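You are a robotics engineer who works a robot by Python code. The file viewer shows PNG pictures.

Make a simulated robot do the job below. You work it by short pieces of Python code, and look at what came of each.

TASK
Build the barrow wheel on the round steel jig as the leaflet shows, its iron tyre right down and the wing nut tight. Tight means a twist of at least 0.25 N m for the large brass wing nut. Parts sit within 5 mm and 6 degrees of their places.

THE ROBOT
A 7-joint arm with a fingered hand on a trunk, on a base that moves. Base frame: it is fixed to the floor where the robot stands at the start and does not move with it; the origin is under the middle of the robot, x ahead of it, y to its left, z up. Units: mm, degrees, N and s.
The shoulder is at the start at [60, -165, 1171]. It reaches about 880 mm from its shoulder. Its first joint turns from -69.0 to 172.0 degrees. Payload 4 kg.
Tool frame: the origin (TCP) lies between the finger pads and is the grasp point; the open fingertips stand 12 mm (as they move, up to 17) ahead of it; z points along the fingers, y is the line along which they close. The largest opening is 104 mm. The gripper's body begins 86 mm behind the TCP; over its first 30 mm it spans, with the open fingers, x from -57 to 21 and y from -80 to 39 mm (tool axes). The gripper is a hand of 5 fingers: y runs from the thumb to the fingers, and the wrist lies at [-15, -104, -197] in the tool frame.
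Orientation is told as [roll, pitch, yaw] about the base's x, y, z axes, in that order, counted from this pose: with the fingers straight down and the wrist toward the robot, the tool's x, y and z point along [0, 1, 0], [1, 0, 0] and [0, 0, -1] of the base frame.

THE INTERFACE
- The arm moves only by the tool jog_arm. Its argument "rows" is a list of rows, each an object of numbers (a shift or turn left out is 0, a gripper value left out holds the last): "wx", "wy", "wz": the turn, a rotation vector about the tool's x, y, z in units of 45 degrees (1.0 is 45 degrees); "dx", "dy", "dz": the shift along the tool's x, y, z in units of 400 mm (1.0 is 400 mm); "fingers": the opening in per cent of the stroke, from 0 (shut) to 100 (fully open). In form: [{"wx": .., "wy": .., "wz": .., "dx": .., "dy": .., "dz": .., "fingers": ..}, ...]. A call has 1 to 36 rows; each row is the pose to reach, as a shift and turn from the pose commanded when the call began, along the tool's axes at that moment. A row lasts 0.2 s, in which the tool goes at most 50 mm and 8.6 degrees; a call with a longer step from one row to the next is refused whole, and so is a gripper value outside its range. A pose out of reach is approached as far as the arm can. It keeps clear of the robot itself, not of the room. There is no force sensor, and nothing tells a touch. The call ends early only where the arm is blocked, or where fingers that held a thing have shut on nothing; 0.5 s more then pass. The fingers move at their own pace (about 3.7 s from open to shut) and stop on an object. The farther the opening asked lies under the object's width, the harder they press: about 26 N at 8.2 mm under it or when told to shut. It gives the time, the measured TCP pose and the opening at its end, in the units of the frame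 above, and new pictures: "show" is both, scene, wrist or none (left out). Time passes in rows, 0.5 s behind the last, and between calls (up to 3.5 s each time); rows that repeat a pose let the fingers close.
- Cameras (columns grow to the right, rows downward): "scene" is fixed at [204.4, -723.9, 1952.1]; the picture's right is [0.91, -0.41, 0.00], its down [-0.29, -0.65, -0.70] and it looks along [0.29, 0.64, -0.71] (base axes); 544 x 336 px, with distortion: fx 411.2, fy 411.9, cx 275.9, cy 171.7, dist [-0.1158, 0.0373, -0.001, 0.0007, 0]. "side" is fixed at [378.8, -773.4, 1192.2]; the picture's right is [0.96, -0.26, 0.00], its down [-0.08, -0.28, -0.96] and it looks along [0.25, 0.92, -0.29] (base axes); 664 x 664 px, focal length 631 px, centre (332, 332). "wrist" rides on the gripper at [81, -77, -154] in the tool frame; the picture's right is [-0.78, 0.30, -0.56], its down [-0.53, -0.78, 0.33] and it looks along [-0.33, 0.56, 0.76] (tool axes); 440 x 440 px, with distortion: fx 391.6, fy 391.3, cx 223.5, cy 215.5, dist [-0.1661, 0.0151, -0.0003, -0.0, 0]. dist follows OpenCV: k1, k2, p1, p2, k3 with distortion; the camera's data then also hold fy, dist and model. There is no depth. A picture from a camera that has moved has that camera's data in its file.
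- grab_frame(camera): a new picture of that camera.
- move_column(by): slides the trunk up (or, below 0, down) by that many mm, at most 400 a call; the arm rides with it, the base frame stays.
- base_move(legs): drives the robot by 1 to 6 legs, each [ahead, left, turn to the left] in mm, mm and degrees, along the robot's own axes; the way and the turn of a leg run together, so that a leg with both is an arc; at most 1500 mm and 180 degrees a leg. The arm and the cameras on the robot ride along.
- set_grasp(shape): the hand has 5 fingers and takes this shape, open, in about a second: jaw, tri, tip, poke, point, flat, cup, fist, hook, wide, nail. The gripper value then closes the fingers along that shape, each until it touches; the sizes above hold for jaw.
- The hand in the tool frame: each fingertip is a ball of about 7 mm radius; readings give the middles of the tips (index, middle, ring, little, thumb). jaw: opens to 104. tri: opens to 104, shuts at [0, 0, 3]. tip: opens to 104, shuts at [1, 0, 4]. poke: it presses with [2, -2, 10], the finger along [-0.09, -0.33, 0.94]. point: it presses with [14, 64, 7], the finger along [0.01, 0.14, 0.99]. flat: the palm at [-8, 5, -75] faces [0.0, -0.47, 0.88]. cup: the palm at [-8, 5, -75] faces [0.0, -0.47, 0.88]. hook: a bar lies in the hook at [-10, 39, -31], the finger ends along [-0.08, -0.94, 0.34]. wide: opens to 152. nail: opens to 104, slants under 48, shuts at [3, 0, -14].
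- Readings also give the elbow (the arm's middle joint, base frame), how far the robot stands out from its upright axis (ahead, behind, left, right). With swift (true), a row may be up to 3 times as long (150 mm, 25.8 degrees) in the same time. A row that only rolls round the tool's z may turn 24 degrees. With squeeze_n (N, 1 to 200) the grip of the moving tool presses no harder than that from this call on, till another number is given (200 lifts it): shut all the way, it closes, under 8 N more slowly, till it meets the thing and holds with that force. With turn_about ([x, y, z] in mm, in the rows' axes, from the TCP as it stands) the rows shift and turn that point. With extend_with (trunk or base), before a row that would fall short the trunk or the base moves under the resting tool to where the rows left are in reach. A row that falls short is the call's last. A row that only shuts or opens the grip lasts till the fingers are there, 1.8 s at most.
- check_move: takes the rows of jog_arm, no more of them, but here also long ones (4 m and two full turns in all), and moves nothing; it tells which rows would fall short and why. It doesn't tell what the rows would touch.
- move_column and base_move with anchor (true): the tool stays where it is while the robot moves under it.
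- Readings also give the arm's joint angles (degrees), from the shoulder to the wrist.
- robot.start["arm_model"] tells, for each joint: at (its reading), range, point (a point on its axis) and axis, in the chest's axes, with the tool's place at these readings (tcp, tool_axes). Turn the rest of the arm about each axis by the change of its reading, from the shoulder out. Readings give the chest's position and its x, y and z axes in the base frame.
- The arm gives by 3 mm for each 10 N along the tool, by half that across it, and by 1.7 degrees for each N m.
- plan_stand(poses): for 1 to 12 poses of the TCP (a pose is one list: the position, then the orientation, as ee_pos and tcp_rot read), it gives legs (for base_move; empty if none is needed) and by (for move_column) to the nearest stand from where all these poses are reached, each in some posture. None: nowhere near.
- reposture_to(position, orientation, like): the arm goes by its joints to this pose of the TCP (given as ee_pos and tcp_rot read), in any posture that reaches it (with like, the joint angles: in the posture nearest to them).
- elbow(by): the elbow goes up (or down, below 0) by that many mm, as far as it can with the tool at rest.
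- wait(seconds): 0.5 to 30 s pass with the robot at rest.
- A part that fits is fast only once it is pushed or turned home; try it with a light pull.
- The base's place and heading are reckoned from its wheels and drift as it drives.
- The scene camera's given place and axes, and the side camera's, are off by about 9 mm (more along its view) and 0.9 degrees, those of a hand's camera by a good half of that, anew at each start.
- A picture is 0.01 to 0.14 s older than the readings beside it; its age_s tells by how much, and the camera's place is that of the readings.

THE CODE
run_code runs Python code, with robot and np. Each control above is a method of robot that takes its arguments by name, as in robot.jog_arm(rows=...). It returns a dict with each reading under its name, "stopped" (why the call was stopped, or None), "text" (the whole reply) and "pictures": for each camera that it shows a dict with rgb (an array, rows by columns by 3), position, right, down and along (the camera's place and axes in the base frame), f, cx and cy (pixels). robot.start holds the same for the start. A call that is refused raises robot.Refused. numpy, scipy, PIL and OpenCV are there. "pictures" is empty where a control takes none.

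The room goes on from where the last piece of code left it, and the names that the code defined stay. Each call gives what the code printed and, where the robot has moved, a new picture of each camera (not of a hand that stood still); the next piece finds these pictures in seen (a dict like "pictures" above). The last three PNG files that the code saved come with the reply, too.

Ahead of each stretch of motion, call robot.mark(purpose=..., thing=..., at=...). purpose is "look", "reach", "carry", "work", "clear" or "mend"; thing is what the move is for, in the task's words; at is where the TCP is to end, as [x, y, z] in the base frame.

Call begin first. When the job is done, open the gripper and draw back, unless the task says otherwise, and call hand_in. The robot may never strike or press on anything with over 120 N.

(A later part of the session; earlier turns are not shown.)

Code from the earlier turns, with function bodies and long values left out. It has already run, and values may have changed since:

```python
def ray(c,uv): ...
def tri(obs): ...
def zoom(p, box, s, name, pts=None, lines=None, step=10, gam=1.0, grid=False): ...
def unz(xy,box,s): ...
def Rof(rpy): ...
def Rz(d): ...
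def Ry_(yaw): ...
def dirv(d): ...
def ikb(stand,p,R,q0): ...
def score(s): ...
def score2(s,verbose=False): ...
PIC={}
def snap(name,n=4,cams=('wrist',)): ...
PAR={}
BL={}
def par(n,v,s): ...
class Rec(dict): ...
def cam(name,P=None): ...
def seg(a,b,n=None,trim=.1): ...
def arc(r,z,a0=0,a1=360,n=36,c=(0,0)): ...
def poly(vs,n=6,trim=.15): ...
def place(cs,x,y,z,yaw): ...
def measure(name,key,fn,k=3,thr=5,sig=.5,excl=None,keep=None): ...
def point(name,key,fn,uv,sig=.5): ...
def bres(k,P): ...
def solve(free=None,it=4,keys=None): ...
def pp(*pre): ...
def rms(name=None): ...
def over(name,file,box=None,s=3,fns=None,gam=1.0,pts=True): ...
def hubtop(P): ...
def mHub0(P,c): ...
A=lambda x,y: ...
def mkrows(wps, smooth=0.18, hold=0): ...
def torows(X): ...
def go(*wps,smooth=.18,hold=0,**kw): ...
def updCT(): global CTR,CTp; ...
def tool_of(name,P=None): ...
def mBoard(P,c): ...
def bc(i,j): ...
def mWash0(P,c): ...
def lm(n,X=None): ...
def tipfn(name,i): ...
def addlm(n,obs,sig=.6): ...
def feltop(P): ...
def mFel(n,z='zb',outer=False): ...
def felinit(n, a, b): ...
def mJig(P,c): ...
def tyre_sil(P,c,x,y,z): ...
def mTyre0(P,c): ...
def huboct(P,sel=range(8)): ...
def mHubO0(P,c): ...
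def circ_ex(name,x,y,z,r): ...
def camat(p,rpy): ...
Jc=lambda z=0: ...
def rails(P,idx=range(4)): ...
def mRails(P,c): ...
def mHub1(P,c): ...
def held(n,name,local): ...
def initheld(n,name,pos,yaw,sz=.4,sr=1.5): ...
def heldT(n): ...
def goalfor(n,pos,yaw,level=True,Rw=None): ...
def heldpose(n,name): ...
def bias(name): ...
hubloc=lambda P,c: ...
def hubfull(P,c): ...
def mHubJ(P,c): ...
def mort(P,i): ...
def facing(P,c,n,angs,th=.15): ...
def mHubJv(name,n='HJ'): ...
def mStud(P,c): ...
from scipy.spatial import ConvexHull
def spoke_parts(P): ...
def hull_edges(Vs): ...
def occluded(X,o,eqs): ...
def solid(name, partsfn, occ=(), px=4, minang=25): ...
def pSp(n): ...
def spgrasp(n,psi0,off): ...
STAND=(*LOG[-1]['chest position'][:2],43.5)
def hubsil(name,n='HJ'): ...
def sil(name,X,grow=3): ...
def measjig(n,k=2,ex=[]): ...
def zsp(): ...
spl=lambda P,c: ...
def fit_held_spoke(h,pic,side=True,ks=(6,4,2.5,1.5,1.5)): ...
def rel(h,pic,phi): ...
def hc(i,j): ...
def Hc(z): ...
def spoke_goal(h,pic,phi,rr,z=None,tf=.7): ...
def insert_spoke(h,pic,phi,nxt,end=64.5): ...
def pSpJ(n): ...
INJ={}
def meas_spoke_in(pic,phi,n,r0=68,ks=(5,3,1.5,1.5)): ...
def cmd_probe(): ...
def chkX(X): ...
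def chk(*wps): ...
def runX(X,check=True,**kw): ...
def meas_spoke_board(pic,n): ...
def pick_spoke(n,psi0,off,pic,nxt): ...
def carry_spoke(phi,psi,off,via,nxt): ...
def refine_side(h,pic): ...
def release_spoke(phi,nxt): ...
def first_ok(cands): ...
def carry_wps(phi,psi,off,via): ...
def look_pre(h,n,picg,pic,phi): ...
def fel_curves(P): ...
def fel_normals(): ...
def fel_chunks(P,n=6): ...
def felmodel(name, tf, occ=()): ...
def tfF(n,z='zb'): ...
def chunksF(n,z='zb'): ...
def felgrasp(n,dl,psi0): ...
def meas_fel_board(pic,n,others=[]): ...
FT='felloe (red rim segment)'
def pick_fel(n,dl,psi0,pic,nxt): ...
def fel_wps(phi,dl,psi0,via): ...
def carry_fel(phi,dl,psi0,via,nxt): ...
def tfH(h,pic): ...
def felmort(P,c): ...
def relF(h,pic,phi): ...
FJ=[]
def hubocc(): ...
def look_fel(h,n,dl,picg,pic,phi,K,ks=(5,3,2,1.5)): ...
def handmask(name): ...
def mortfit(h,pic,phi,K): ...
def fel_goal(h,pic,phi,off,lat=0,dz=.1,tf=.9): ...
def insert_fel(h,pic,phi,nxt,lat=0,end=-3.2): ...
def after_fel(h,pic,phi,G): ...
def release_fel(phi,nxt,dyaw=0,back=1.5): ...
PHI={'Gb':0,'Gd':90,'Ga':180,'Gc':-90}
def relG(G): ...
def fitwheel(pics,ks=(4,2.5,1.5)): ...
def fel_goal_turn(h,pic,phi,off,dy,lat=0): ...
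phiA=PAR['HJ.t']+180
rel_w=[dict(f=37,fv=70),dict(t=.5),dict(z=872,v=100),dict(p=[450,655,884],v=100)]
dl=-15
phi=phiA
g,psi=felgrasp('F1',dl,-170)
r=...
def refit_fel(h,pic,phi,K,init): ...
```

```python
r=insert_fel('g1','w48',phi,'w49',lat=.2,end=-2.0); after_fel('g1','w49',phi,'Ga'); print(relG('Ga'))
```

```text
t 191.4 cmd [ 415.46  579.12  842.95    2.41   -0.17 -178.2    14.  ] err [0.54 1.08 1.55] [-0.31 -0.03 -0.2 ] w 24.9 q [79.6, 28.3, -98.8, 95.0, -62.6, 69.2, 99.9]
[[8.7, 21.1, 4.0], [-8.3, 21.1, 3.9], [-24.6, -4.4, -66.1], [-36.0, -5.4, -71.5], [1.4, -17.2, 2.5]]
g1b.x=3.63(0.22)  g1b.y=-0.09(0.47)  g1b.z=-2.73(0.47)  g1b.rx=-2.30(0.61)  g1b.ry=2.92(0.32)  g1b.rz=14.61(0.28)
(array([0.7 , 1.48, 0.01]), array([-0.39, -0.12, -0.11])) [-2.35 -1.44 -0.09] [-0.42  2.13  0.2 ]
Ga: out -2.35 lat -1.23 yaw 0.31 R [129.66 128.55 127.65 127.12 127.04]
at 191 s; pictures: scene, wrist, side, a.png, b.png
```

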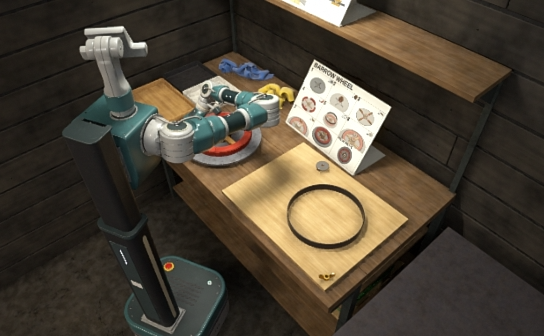

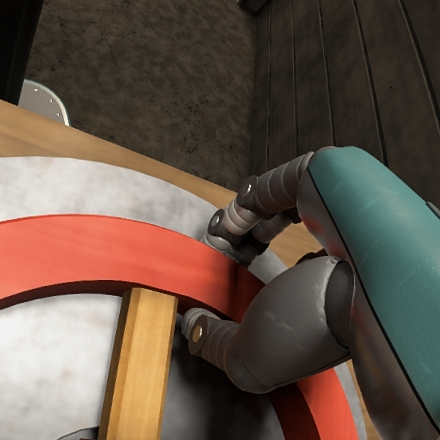

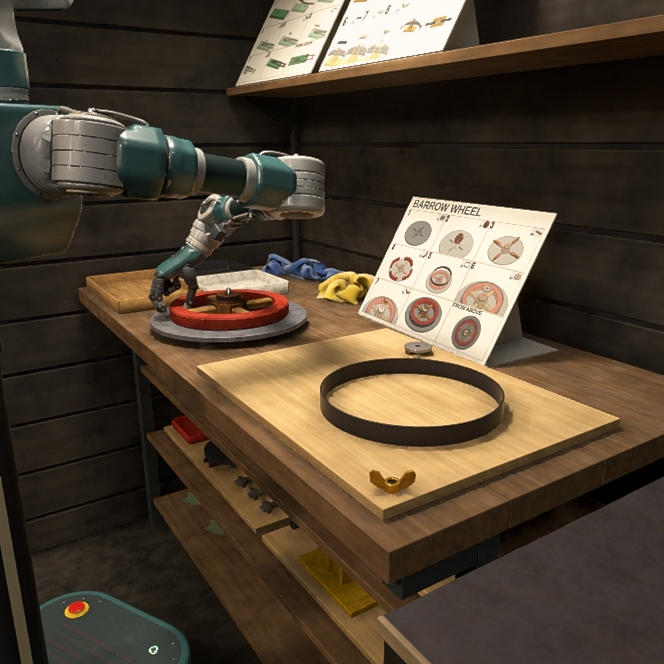

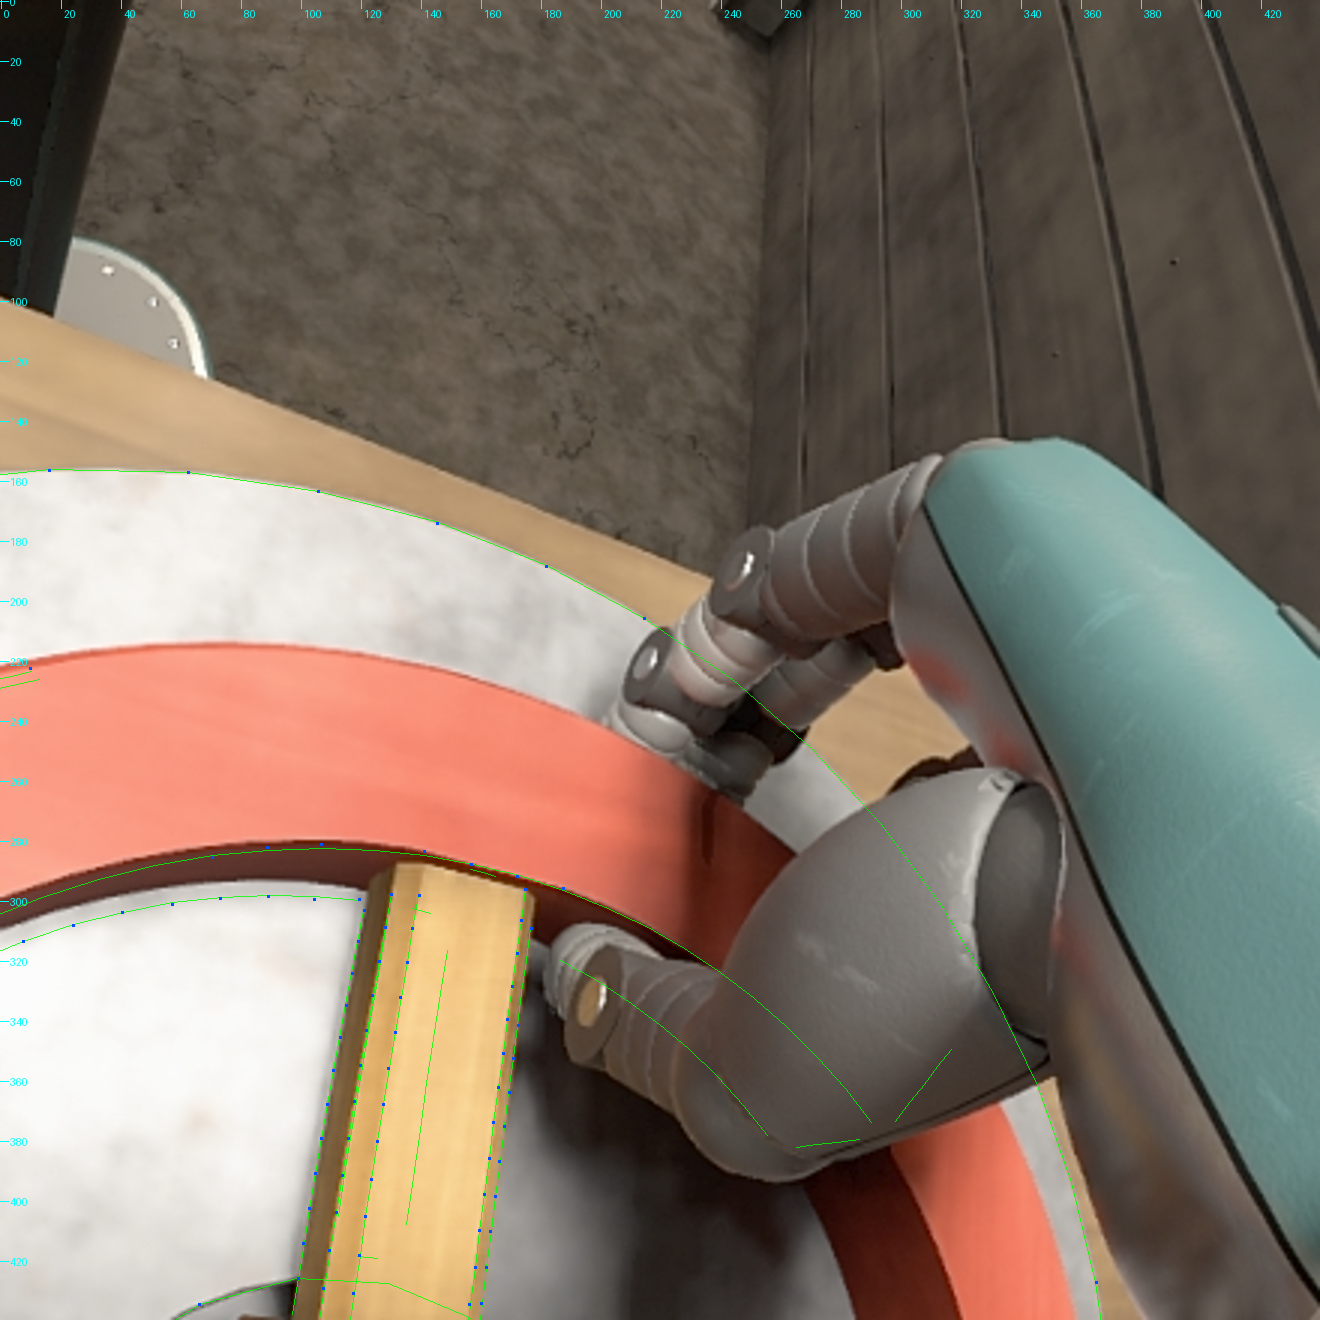

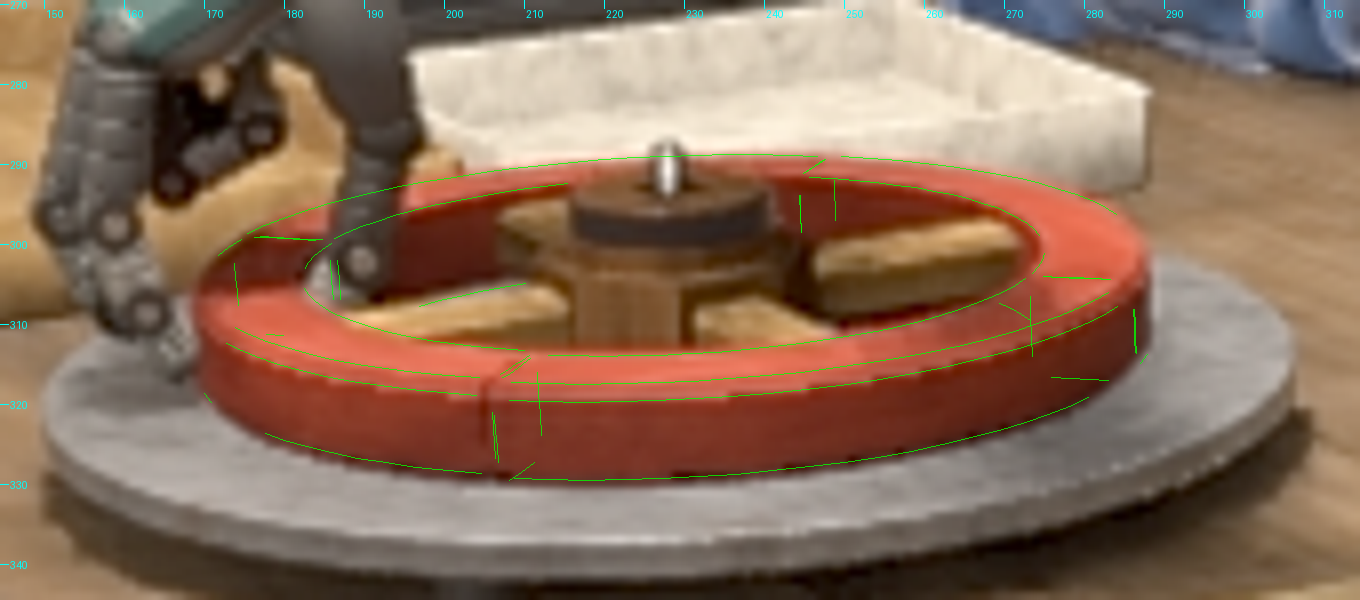

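```python
def setG(G,out=0,lat=0,yaw=0):
    ph=PAR['J.t']+PHI[G]; c=Jc()+Rz(ph)@[115+out,lat,0]; par(G+'.x',c[0],1);par(G+'.y',c[1],1);par(G+'.t',ph+yaw,1)
setG('Ga',0,0,-.8)
fitwheel(['w49'])
for k in (2.5,1.5):
    measure('w49','Gam',solid('w49',pSpJ('Ka'),occ=hubocc()+chunksF('Ga','zj')),k=k+1,thr=4); solve(['w49:','Ga','Ka','Gd'])
print(relG('Ga'),relG('Gd')); pp('Ka'); print(bias('w49')); over('w49','a.png',gam=.8)
```

```text
Gb: out -0.17 lat 0.37 yaw 0.58 R [130.44 130.14 129.83 129.53 129.31]
Gc: out -0.01 lat 1.70 yaw 0.75 R [129.87 129.93 130.   130.07 130.13]
Gd: out 0.74 lat -0.10 yaw -0.64 R [129.68 130.23 130.74 131.14 131.37]
Ga: out -0.84 lat -0.15 yaw -0.49 R [128.82 128.91 129.16 129.55 130.  ]
Ga: out -0.74 lat -0.23 yaw -0.39 R [129.1  129.11 129.26 129.53 129.86] Gd: out 0.85 lat -0.04 yaw -0.73 R [129.59 130.24 130.85 131.33 131.61]
Ka.r=67.29(0.17)  Ka.l=0.53(0.24)  Ka.t=195.76(0.12)  Ka.z=14.07(0.22)
(array([0.73, 1.42, 0.04]), array([-0.37, -0.12, -0.11]))
at 191 s; pictures: a.png
```

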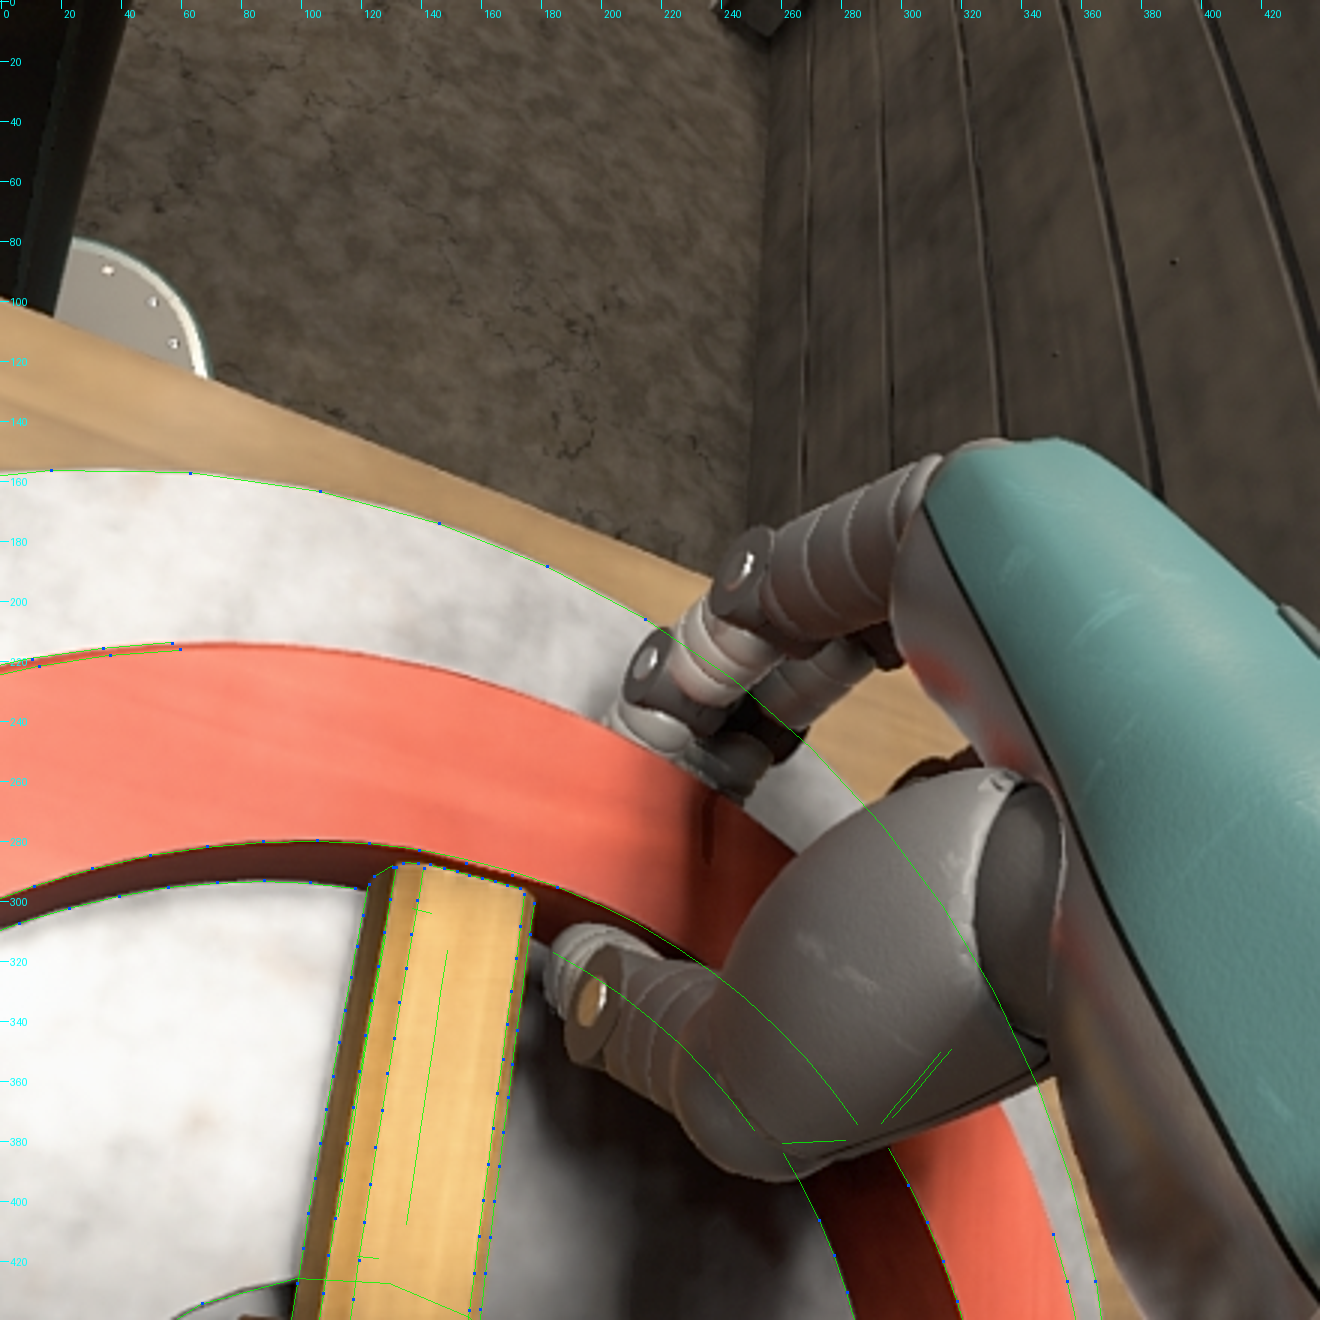

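```python
def onx(pic,uv,x):
    p,R=tool_of(pic); c=cam(pic); o=R.T@(c['position']-p); d=R.T@ray(c,uv)[0]; return o+d*(x-o[0])/d[0]
def tt(pic,obs):
    p,R=tool_of(pic); X,e=tri([(cam(k),np.array(v)) for k,v in obs]); return R.T@(X-p),e
B=lambda x,y:unz((x,y),(170,270),10)
print('thumb IP',onx('w21',A(597,978),9),onx('w19',A(580,1047),9))
for pic,dip,pip in [('w21',(636,678),(731,578)),('w19',(648,650),(741,556)),('w29',(657,633),(749,547))]:
    print(pic,PIC[pic]['state']['gripper_width'],PIC[pic]['state']['fingertips'][0],PIC[pic]['state']['fingertips'][4],'index DIP',onx(pic,A(*dip),17),'PIP',onx(pic,A(*pip),19))
def onxs(pic,uv,x):
    p,R=tool_of(pic); c=cam(pic+'_side'); o=R.T@(c['position']-p); d=R.T@ray(c,uv)[0]; return o+d*(x-o[0])/d[0]
C_=lambda x,y:unz((x,y),(270,340),7)
for n,q,x in [('thumb IP',(424,508),-9),('thumb tip',(440,590),0),('mid tip',(697,555),-8.5),('mid DIP',(787,490),-16),('mid PIP',(850,340),-16),('little PIP',(795,385),-48),('little DIP',(674,380),-46)]: print(n,onxs('w19',C_(*q),x))
for n,q,x in [('thumb IP',(718,388),-9),('mid tip',(920,445),-8.5),('mid DIP',(978,410),-16),('mid PIP',(1036,290),-16),('little PIP',(944,280),-48),('little DIP',(845,245),-46)]: print(n,onxs('w21',B(*q),x))
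zoom(PIC['w34_side'],(280,280,380,380),10,'a.png',gam=.6); zoom(PIC['w46_side'],(180,260,290,370),10,'b.png',gam=.6)
```

```text
thumb IP [  9.   -22.8  -15.32] [  9.   -33.21 -17.39]
w21 19.5 [9.6, 16.9, 3.1] [1.7, -14.2, 2.2] index DIP [17.   27.25 -8.65] PIP [ 19.    34.96 -33.59]
w19 34.0 [9.2, 23.2, 4.0] [-0.1, -23.5, 2.8] index DIP [17.   32.89 -9.12] PIP [ 19.    39.04 -34.34]
w29 41.7 [7.4, 28.2, 3.8] [-1.2, -27.8, 1.6] index DIP [ 17.    36.12 -10.07] PIP [ 19.    40.08 -35.89]
thumb IP [ -9.   -31.03 -17.24]
thumb tip [  0.   -22.52   3.57]
mid tip [-8.5  25.5   5.29]
mid DIP [-16.    39.39  -6.75]
mid PIP [-16.    52.44 -32.35]
little PIP [-48.    17.34 -42.7 ]
little DIP [-46.    -5.54 -47.88]
thumb IP [ -9.   -22.42 -19.43]
mid tip [-8.5  22.45 -0.47]
mid DIP [-16.    32.28  -8.15]
mid PIP [-16.    46.58 -31.58]
little PIP [-48.     9.66 -45.45]
little DIP [-46.   -10.64 -54.93]
at 191 s; pictures: a.png, b.png
```

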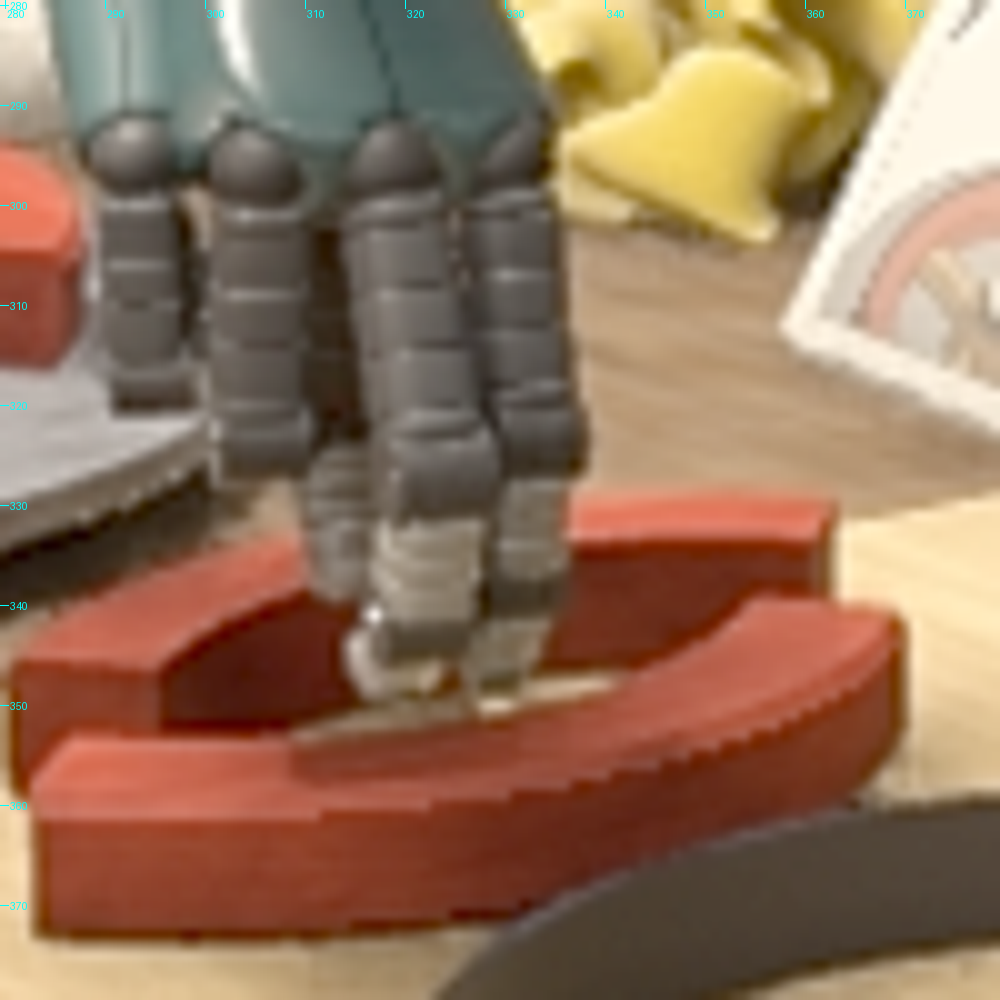

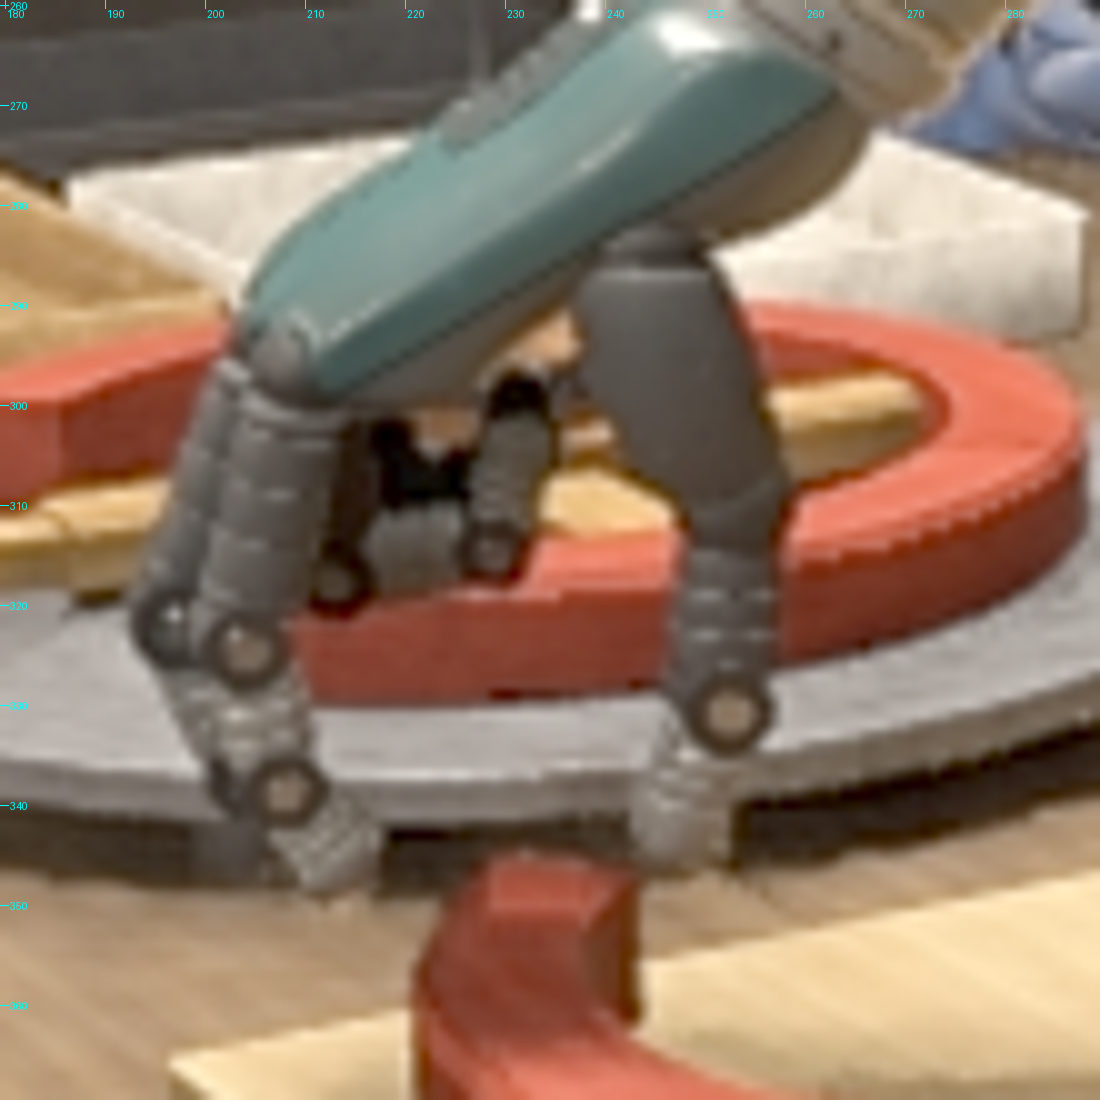

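```python
pp('T0','ty')
T0=np.array([PAR['T0.x'],PAR['T0.y'],PAR['zb']])
relw=[dict(d=1.0*dirv(phi),t=.3),dict(f=37,fv=70),dict(t=.5),dict(z=884,v=120)]
for az in (-45,-60,-75,-90,-110):
    g=T0+133*dirv(az)+[0,0,18.6]; gj=Jc(PAR['zj']+18.6)+133*dirv(az)
    w=[dict(p=[520,400,905],rpy=[0,10,-140],f=20),dict(p=[690,120,905],rpy=[0,28,(az-100)/2]),dict(p=g+[-5,15,62],rpy=[0,36,az]),dict(p=g+[0,0,38],v=100)]
    for pit in (40,58):
        w2=[dict(p=g),dict(p=g+[0,0,60],rpy=[0,pit,az]),dict(p=(g+gj)/2+[30,0,85]),dict(p=gj+[0,0,85]),dict(p=gj+[0,0,12])]
        print(az,pit,chkX(mkrows(relw+w+w2))[1][:200])
    print('   ',ikb((*STAND,1171),g,Rof([0,40,az]),[90,100,-110,80,-110,60,-80])[0].round(),ikb((*STAND,1171),gj+[0,0,85],Rof([0,50,az]),[100,50,-120,120,-80,100,0])[0].round())
```

```text
T0.x=717.75(0.25)  T0.y=27.01(0.24)  ty.r=133.58(0.11)  ty.h=27.89(0.11)  ty.w=2.27(0.10)
-45 40 every row is in reach
-45 58 would fall short: row 23 (row 23: the arm is stretched; short by 8.0 mm and 3.0 degrees; another posture of the arm reaches the last pose; with extend_with the robot looks for a place from which the r
    [  12.   89.  -45.   38.  -62.   72. -148.] [ 83.  65. -88. 106. -84.  79. -52.]
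-60 40 every row is in reach
-60 58 every row is in reach
    [  26.   97.  -76.   49.  -45.   63. -137.] [ 78.  71. -83. 118. -89.  77. -30.]
-75 40 every row is in reach
-75 58 every row is in reach
    [  30.  105.  -88.   60.  -38.   55. -125.] [ 74.  74. -80. 129. -95.  76.  -7.]
-90 40 every row is in reach
-90 58 every row is in reach
    [  28.  111.  -93.   72.  -33.   46. -112.] [  75.   73.  -82.  139. -102.   77.   20.]
-110 40 would fall short: row 30, 31, 32, 33 (row 30: joint 4 at its end (1 is at the shoulder); short by 29.0 mm and 0.0 degrees; another posture of the arm reaches the last pose; with extend_with the robot 
-110 58 would fall short: row 30, 31, 32, 33, 34, 35, 36 (row 30: joint 4 at its end (1 is at the shoulder); short by 24.0 mm and 0.0 degrees; the last pose is in reach with the trunk moved by 50.0 mm; with e
    [ 32. 119. -99.  88. -38.  37. -89.] [ 102.   56. -111.  139. -102.   71.   57.]
at 191 s; pictures: scene, wrist, side
```

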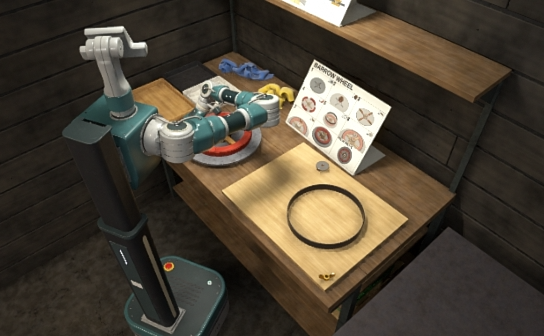

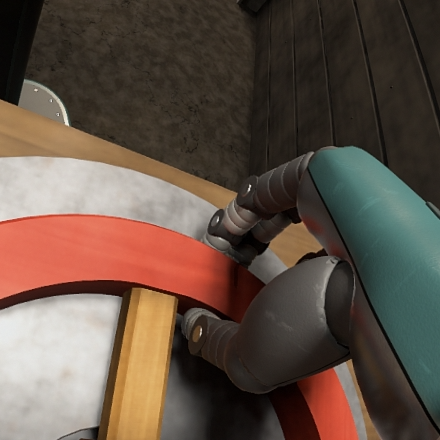

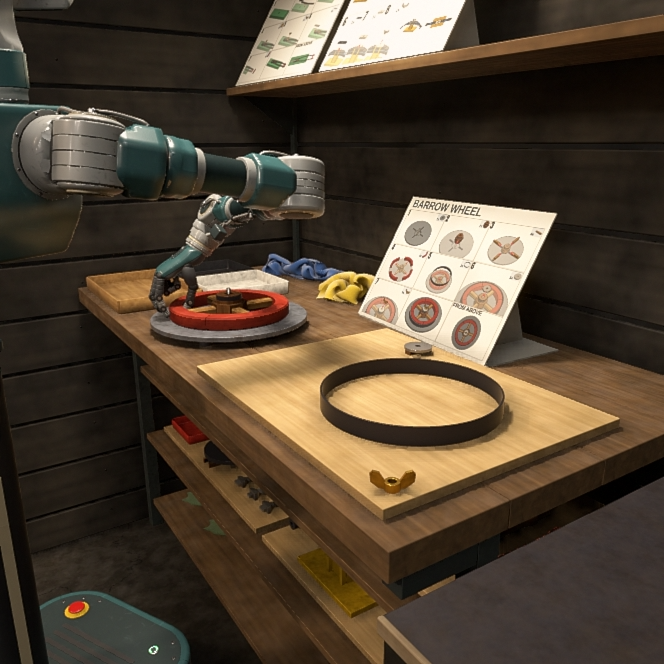

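```python
release_fel(phi,'w50',.2,back=1.0)
az=-65; g=T0+133*dirv(az)+[0,0,18.6]
robot.mark(purpose='reach',thing='iron tyre',at=list(g))
r=go(dict(p=[445,490,902],yaw=-165,f=30),dict(p=[540,370,905],rpy=[0,10,-135],f=20),dict(p=[690,120,905],rpy=[0,28,(az-100)/2]),dict(p=g+[-5,15,58],rpy=[0,36,az]),dict(p=g+[0,0,34],v=100))
snap('w51',cams=('wrist','side')); print(r['fingertips'])
def tyre_loc(P,o,n=72):
    # visible edges, chosen for a camera at o (tyre frame, origin at the bottom centre)
    A_=np.arange(n)*360/n; d=np.array([dirv(a) for a in A_]); r=PAR['ty.r']; v=o-d*r-[0,0,14]; f=(v*d).sum(1)/np.linalg.norm(v,axis=1); return A_,f
def tyremodel(name,tf,n=120,both=True,occ=()):
    c=cam(name); fr=tf(lambda P,c:[np.r_[np.zeros((1,3)),np.eye(3)]])(PAR,c)[0]; R=(fr[1:]-fr[0]).T; o=R.T@(c['position']-fr[0]); A_,f=tyre_loc(PAR,o,n); sel=[]
    EQ=[ConvexHull(v).equations for v in occ]
    for outer,top,ok in [(1,1,(f<0)|both),(0,1,(f>0)|both),(1,0,f>.12),(0,0,f<-.12)]:
        X=np.array([dirv(a) for a in A_])*(PAR['ty.r']-(0 if outer else PAR['ty.w']))+[0,0,28*top]; X=X@R.T+fr[0]; ok=ok.copy()
        for eq in EQ: ok&=~occluded(X,c['position'],eq)
        idx=np.flatnonzero(ok)
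        for run in np.split(idx,np.flatnonzero(np.diff(idx)>1)+1):
            if len(run)>1: sel.append((outer,top,np.array([dirv(a) for a in A_[run]])))
    return tf(lambda P,c:[d*(P['ty.r']-(0 if outer else P['ty.w']))+[0,0,P['ty.h']*top] for outer,top,d in sel])
tfT0=lambda loc:(lambda P,c:place(loc(P,c),P['T0.x'],P['T0.y'],P['zb'],0))
for k in (4,2,1.5):
    measure('w51','board',mBoard,k=k); measure('w51','tyre',tyremodel('w51',tfT0,both=k<3),k=k); solve(['w51:'],it=3)
for pic in ('w14','w29','w7'): measure(pic,'tyre',tyremodel(pic,tfT0),k=1.5)
solve(['ty','T0','w51:','w14:','w29:','w7:'],it=3); pp('T0','ty'); print(bias('w51'))
over('w51','a.png',gam=.7); zoom(PIC['w51_side'],(420,320,560,460),7,'b.png',gam=.6)
fitwheel(['w50','w51_side']); over('w51_side','c.png',(145,270,315,345),8,gam=.7)
```

```text
t 194.3 cmd [ 414.49  578.84  884.      2.41   -0.17 -178.     37.  ] err [-0.29 -0.24  0.3 ] [ 0.19 -0.03  0.1 ] w 39.1 q [83.3, 29.0, -96.8, 97.3, -60.1, 72.3, 102.7]
t 199.8 cmd [773.96 -93.53 866.72   0.    36.   -65.    20.  ] err [-0.66 -0.47  0.88] [-0.1 -0.1  0.1] w 20.4 q [85.2, 107.9, -103.0, 63.6, -81.7, 74.4, -116.9]
[[9.7, 16.9, 4.1], [-9.0, 17.2, 4.1], [-25.2, -6.7, -55.2], [-35.9, -7.9, -61.2], [-0.1, -18.8, 3.1]]
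T0.x=717.70(0.05)  T0.y=26.88(0.04)  ty.r=133.77(0.04)  ty.h=27.77(0.06)  ty.w=2.53(0.04)
(array([0.09, 0.12, 0.9 ]), array([-0.05,  0.12, -0.06]))
Gb: out -0.44 lat 0.31 yaw -0.24 R [129.14 129.3  129.56 129.9  130.25]
Gc: out -0.49 lat 0.27 yaw 0.24 R [129.81 129.64 129.51 129.47 129.5 ]
Gd: out 1.09 lat -0.78 yaw -0.69 R [130.33 130.77 131.09 131.25 131.21]
Ga: out -0.89 lat -1.23 yaw -0.71 R [129.24 129.11 129.12 129.26 129.51]
at 200 s; pictures: scene, wrist, side, a.png, b.png, c.png
```

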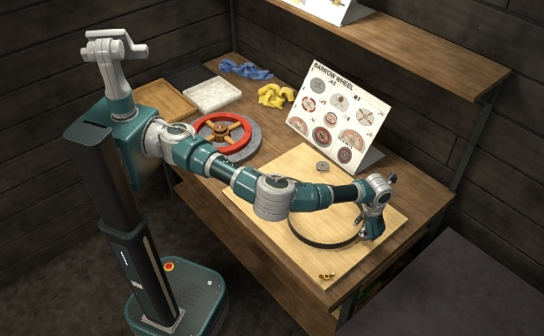

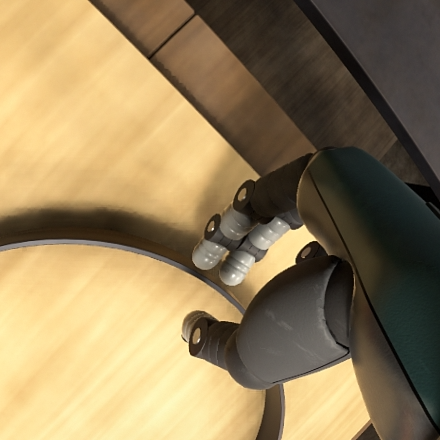

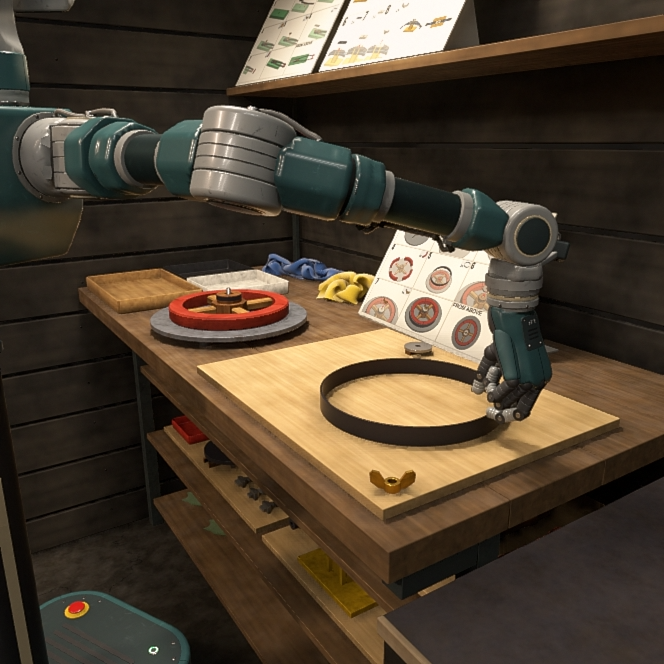

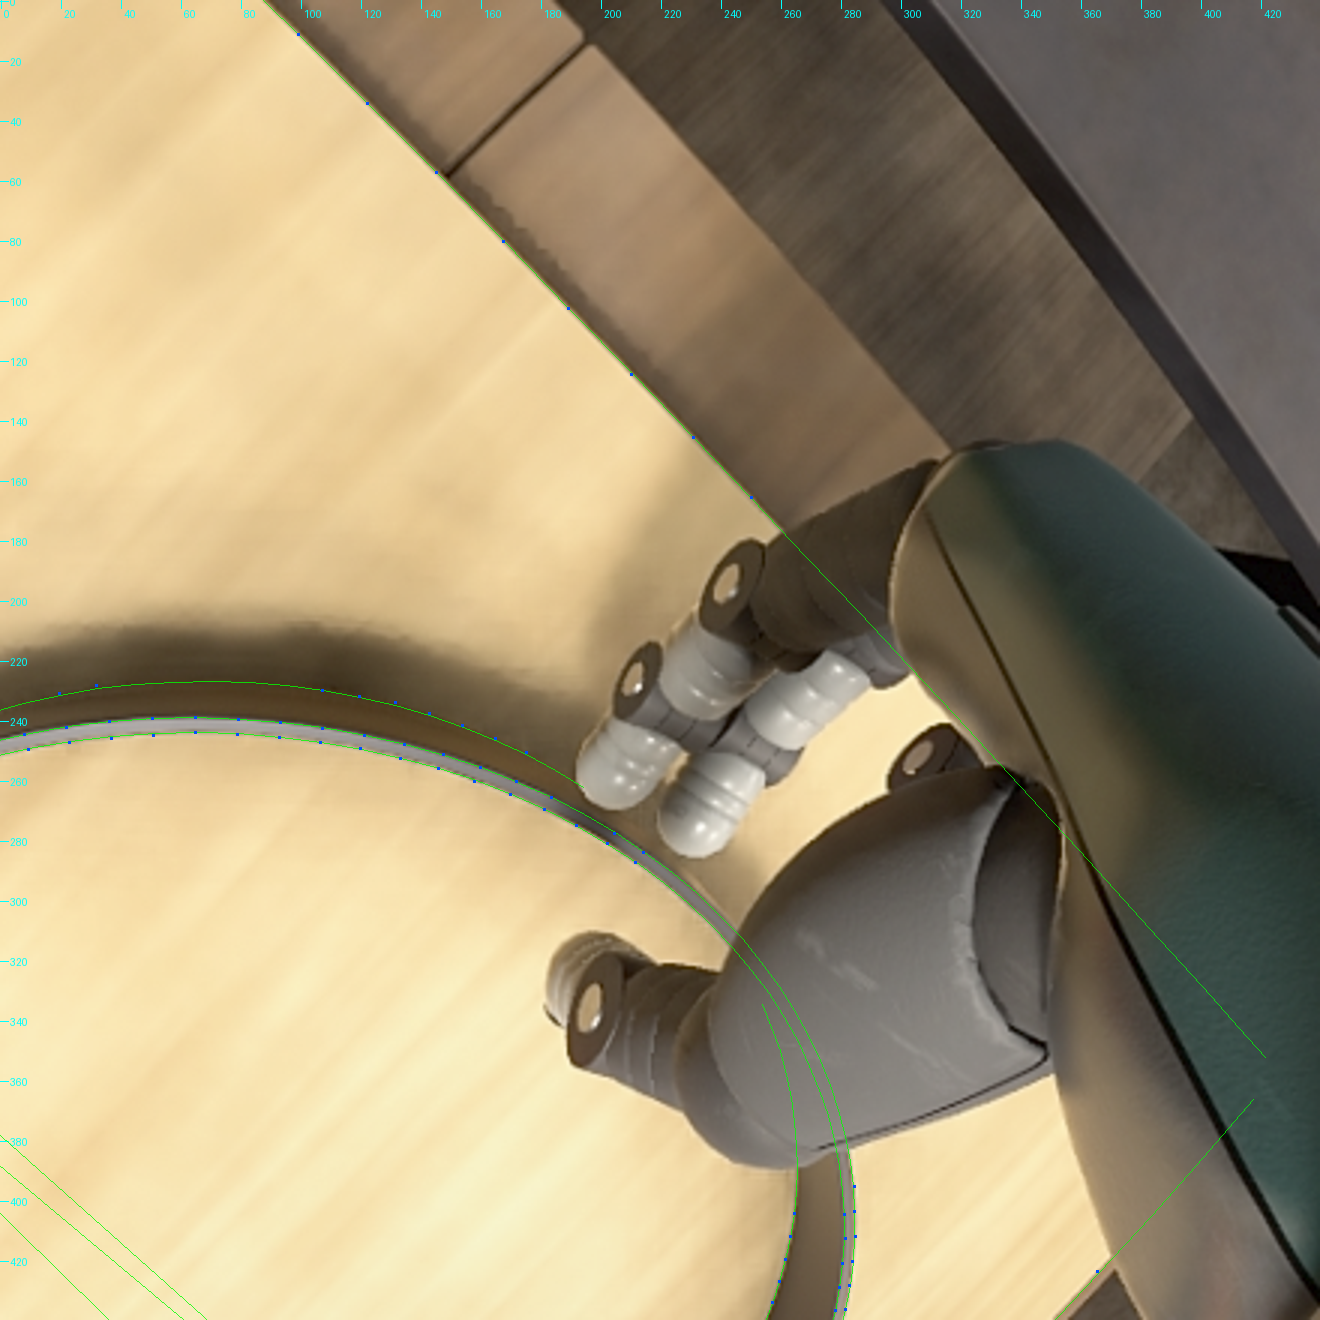

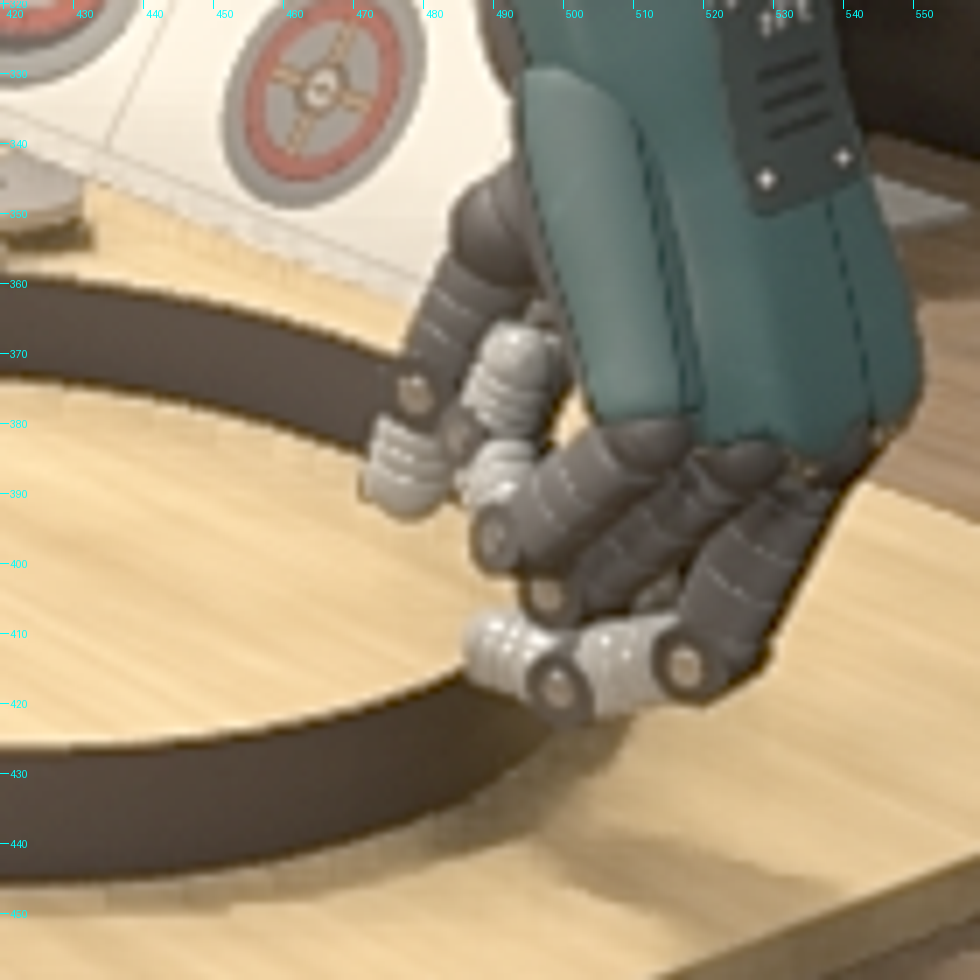

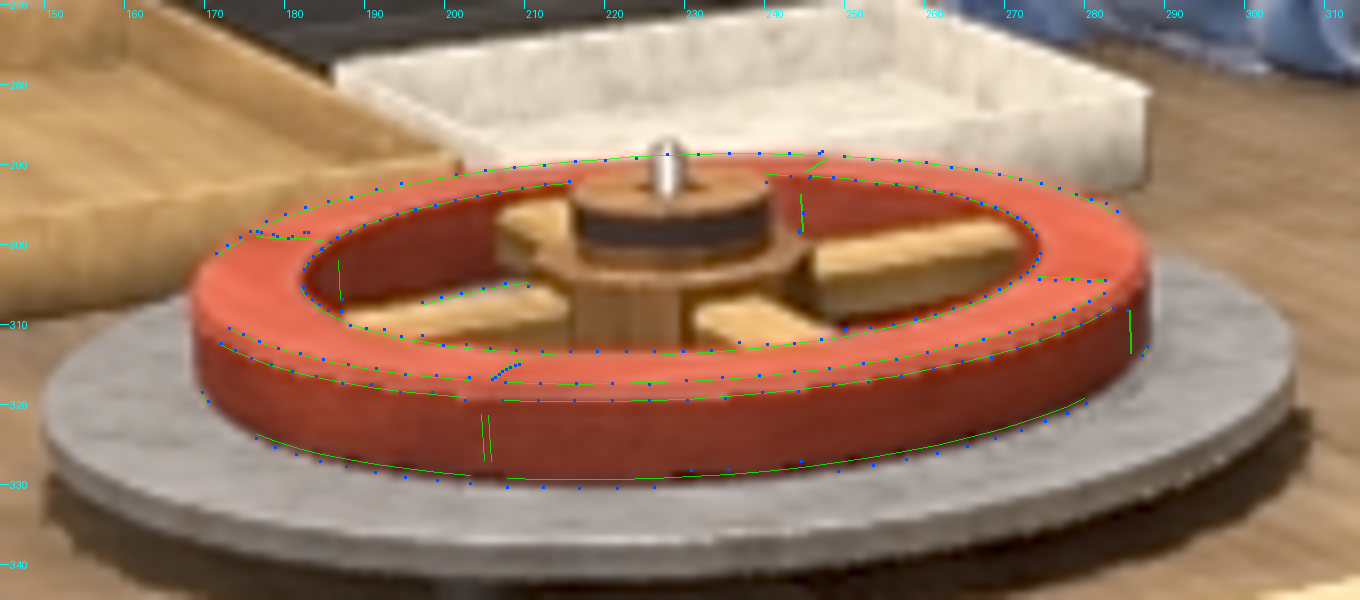

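```python
bp,be=bias('w51'); T0=np.array([PAR['T0.x'],PAR['T0.y'],PAR['zb']]); g=T0+133.2*dirv(az)+[0,0,18.6]-bp
robot.mark(purpose='reach',thing='iron tyre',at=list(g))
r=go(dict(p=g+[0,0,3.8]+.8*dirv(az),v=45),dict(p=g,f=6,t=.6),dict(f=0),hold=3,smooth=.12)
snap('w52',cams=('wrist','side')); print(r['fingertips'])
over('w52','a.png',gam=.7,fns=[tyremodel('w52',tfT0),mBoard]); over('w52_side','b.png',(300,320,560,460),5,gam=.6,fns=[tyremodel('w52_side',tfT0,both=False)])
```

```text
t 203.3 cmd [773.91 -93.96 831.83   0.    36.   -65.     0.  ] err [ 0.69 -0.34  1.57] [ 0.  -0.7  0.1] w 9.3 q [84.8, 105.7, -110.1, 61.7, -77.9, 67.7, -117.8]
[[7.6, 7.0, 2.7], [-8.1, 9.4, 2.1], [-24.6, -4.4, -65.5], [-37.0, -6.0, -70.0], [1.4, -10.0, 0.9]]
at 203 s; pictures: scene, wrist, side, a.png, b.png
```

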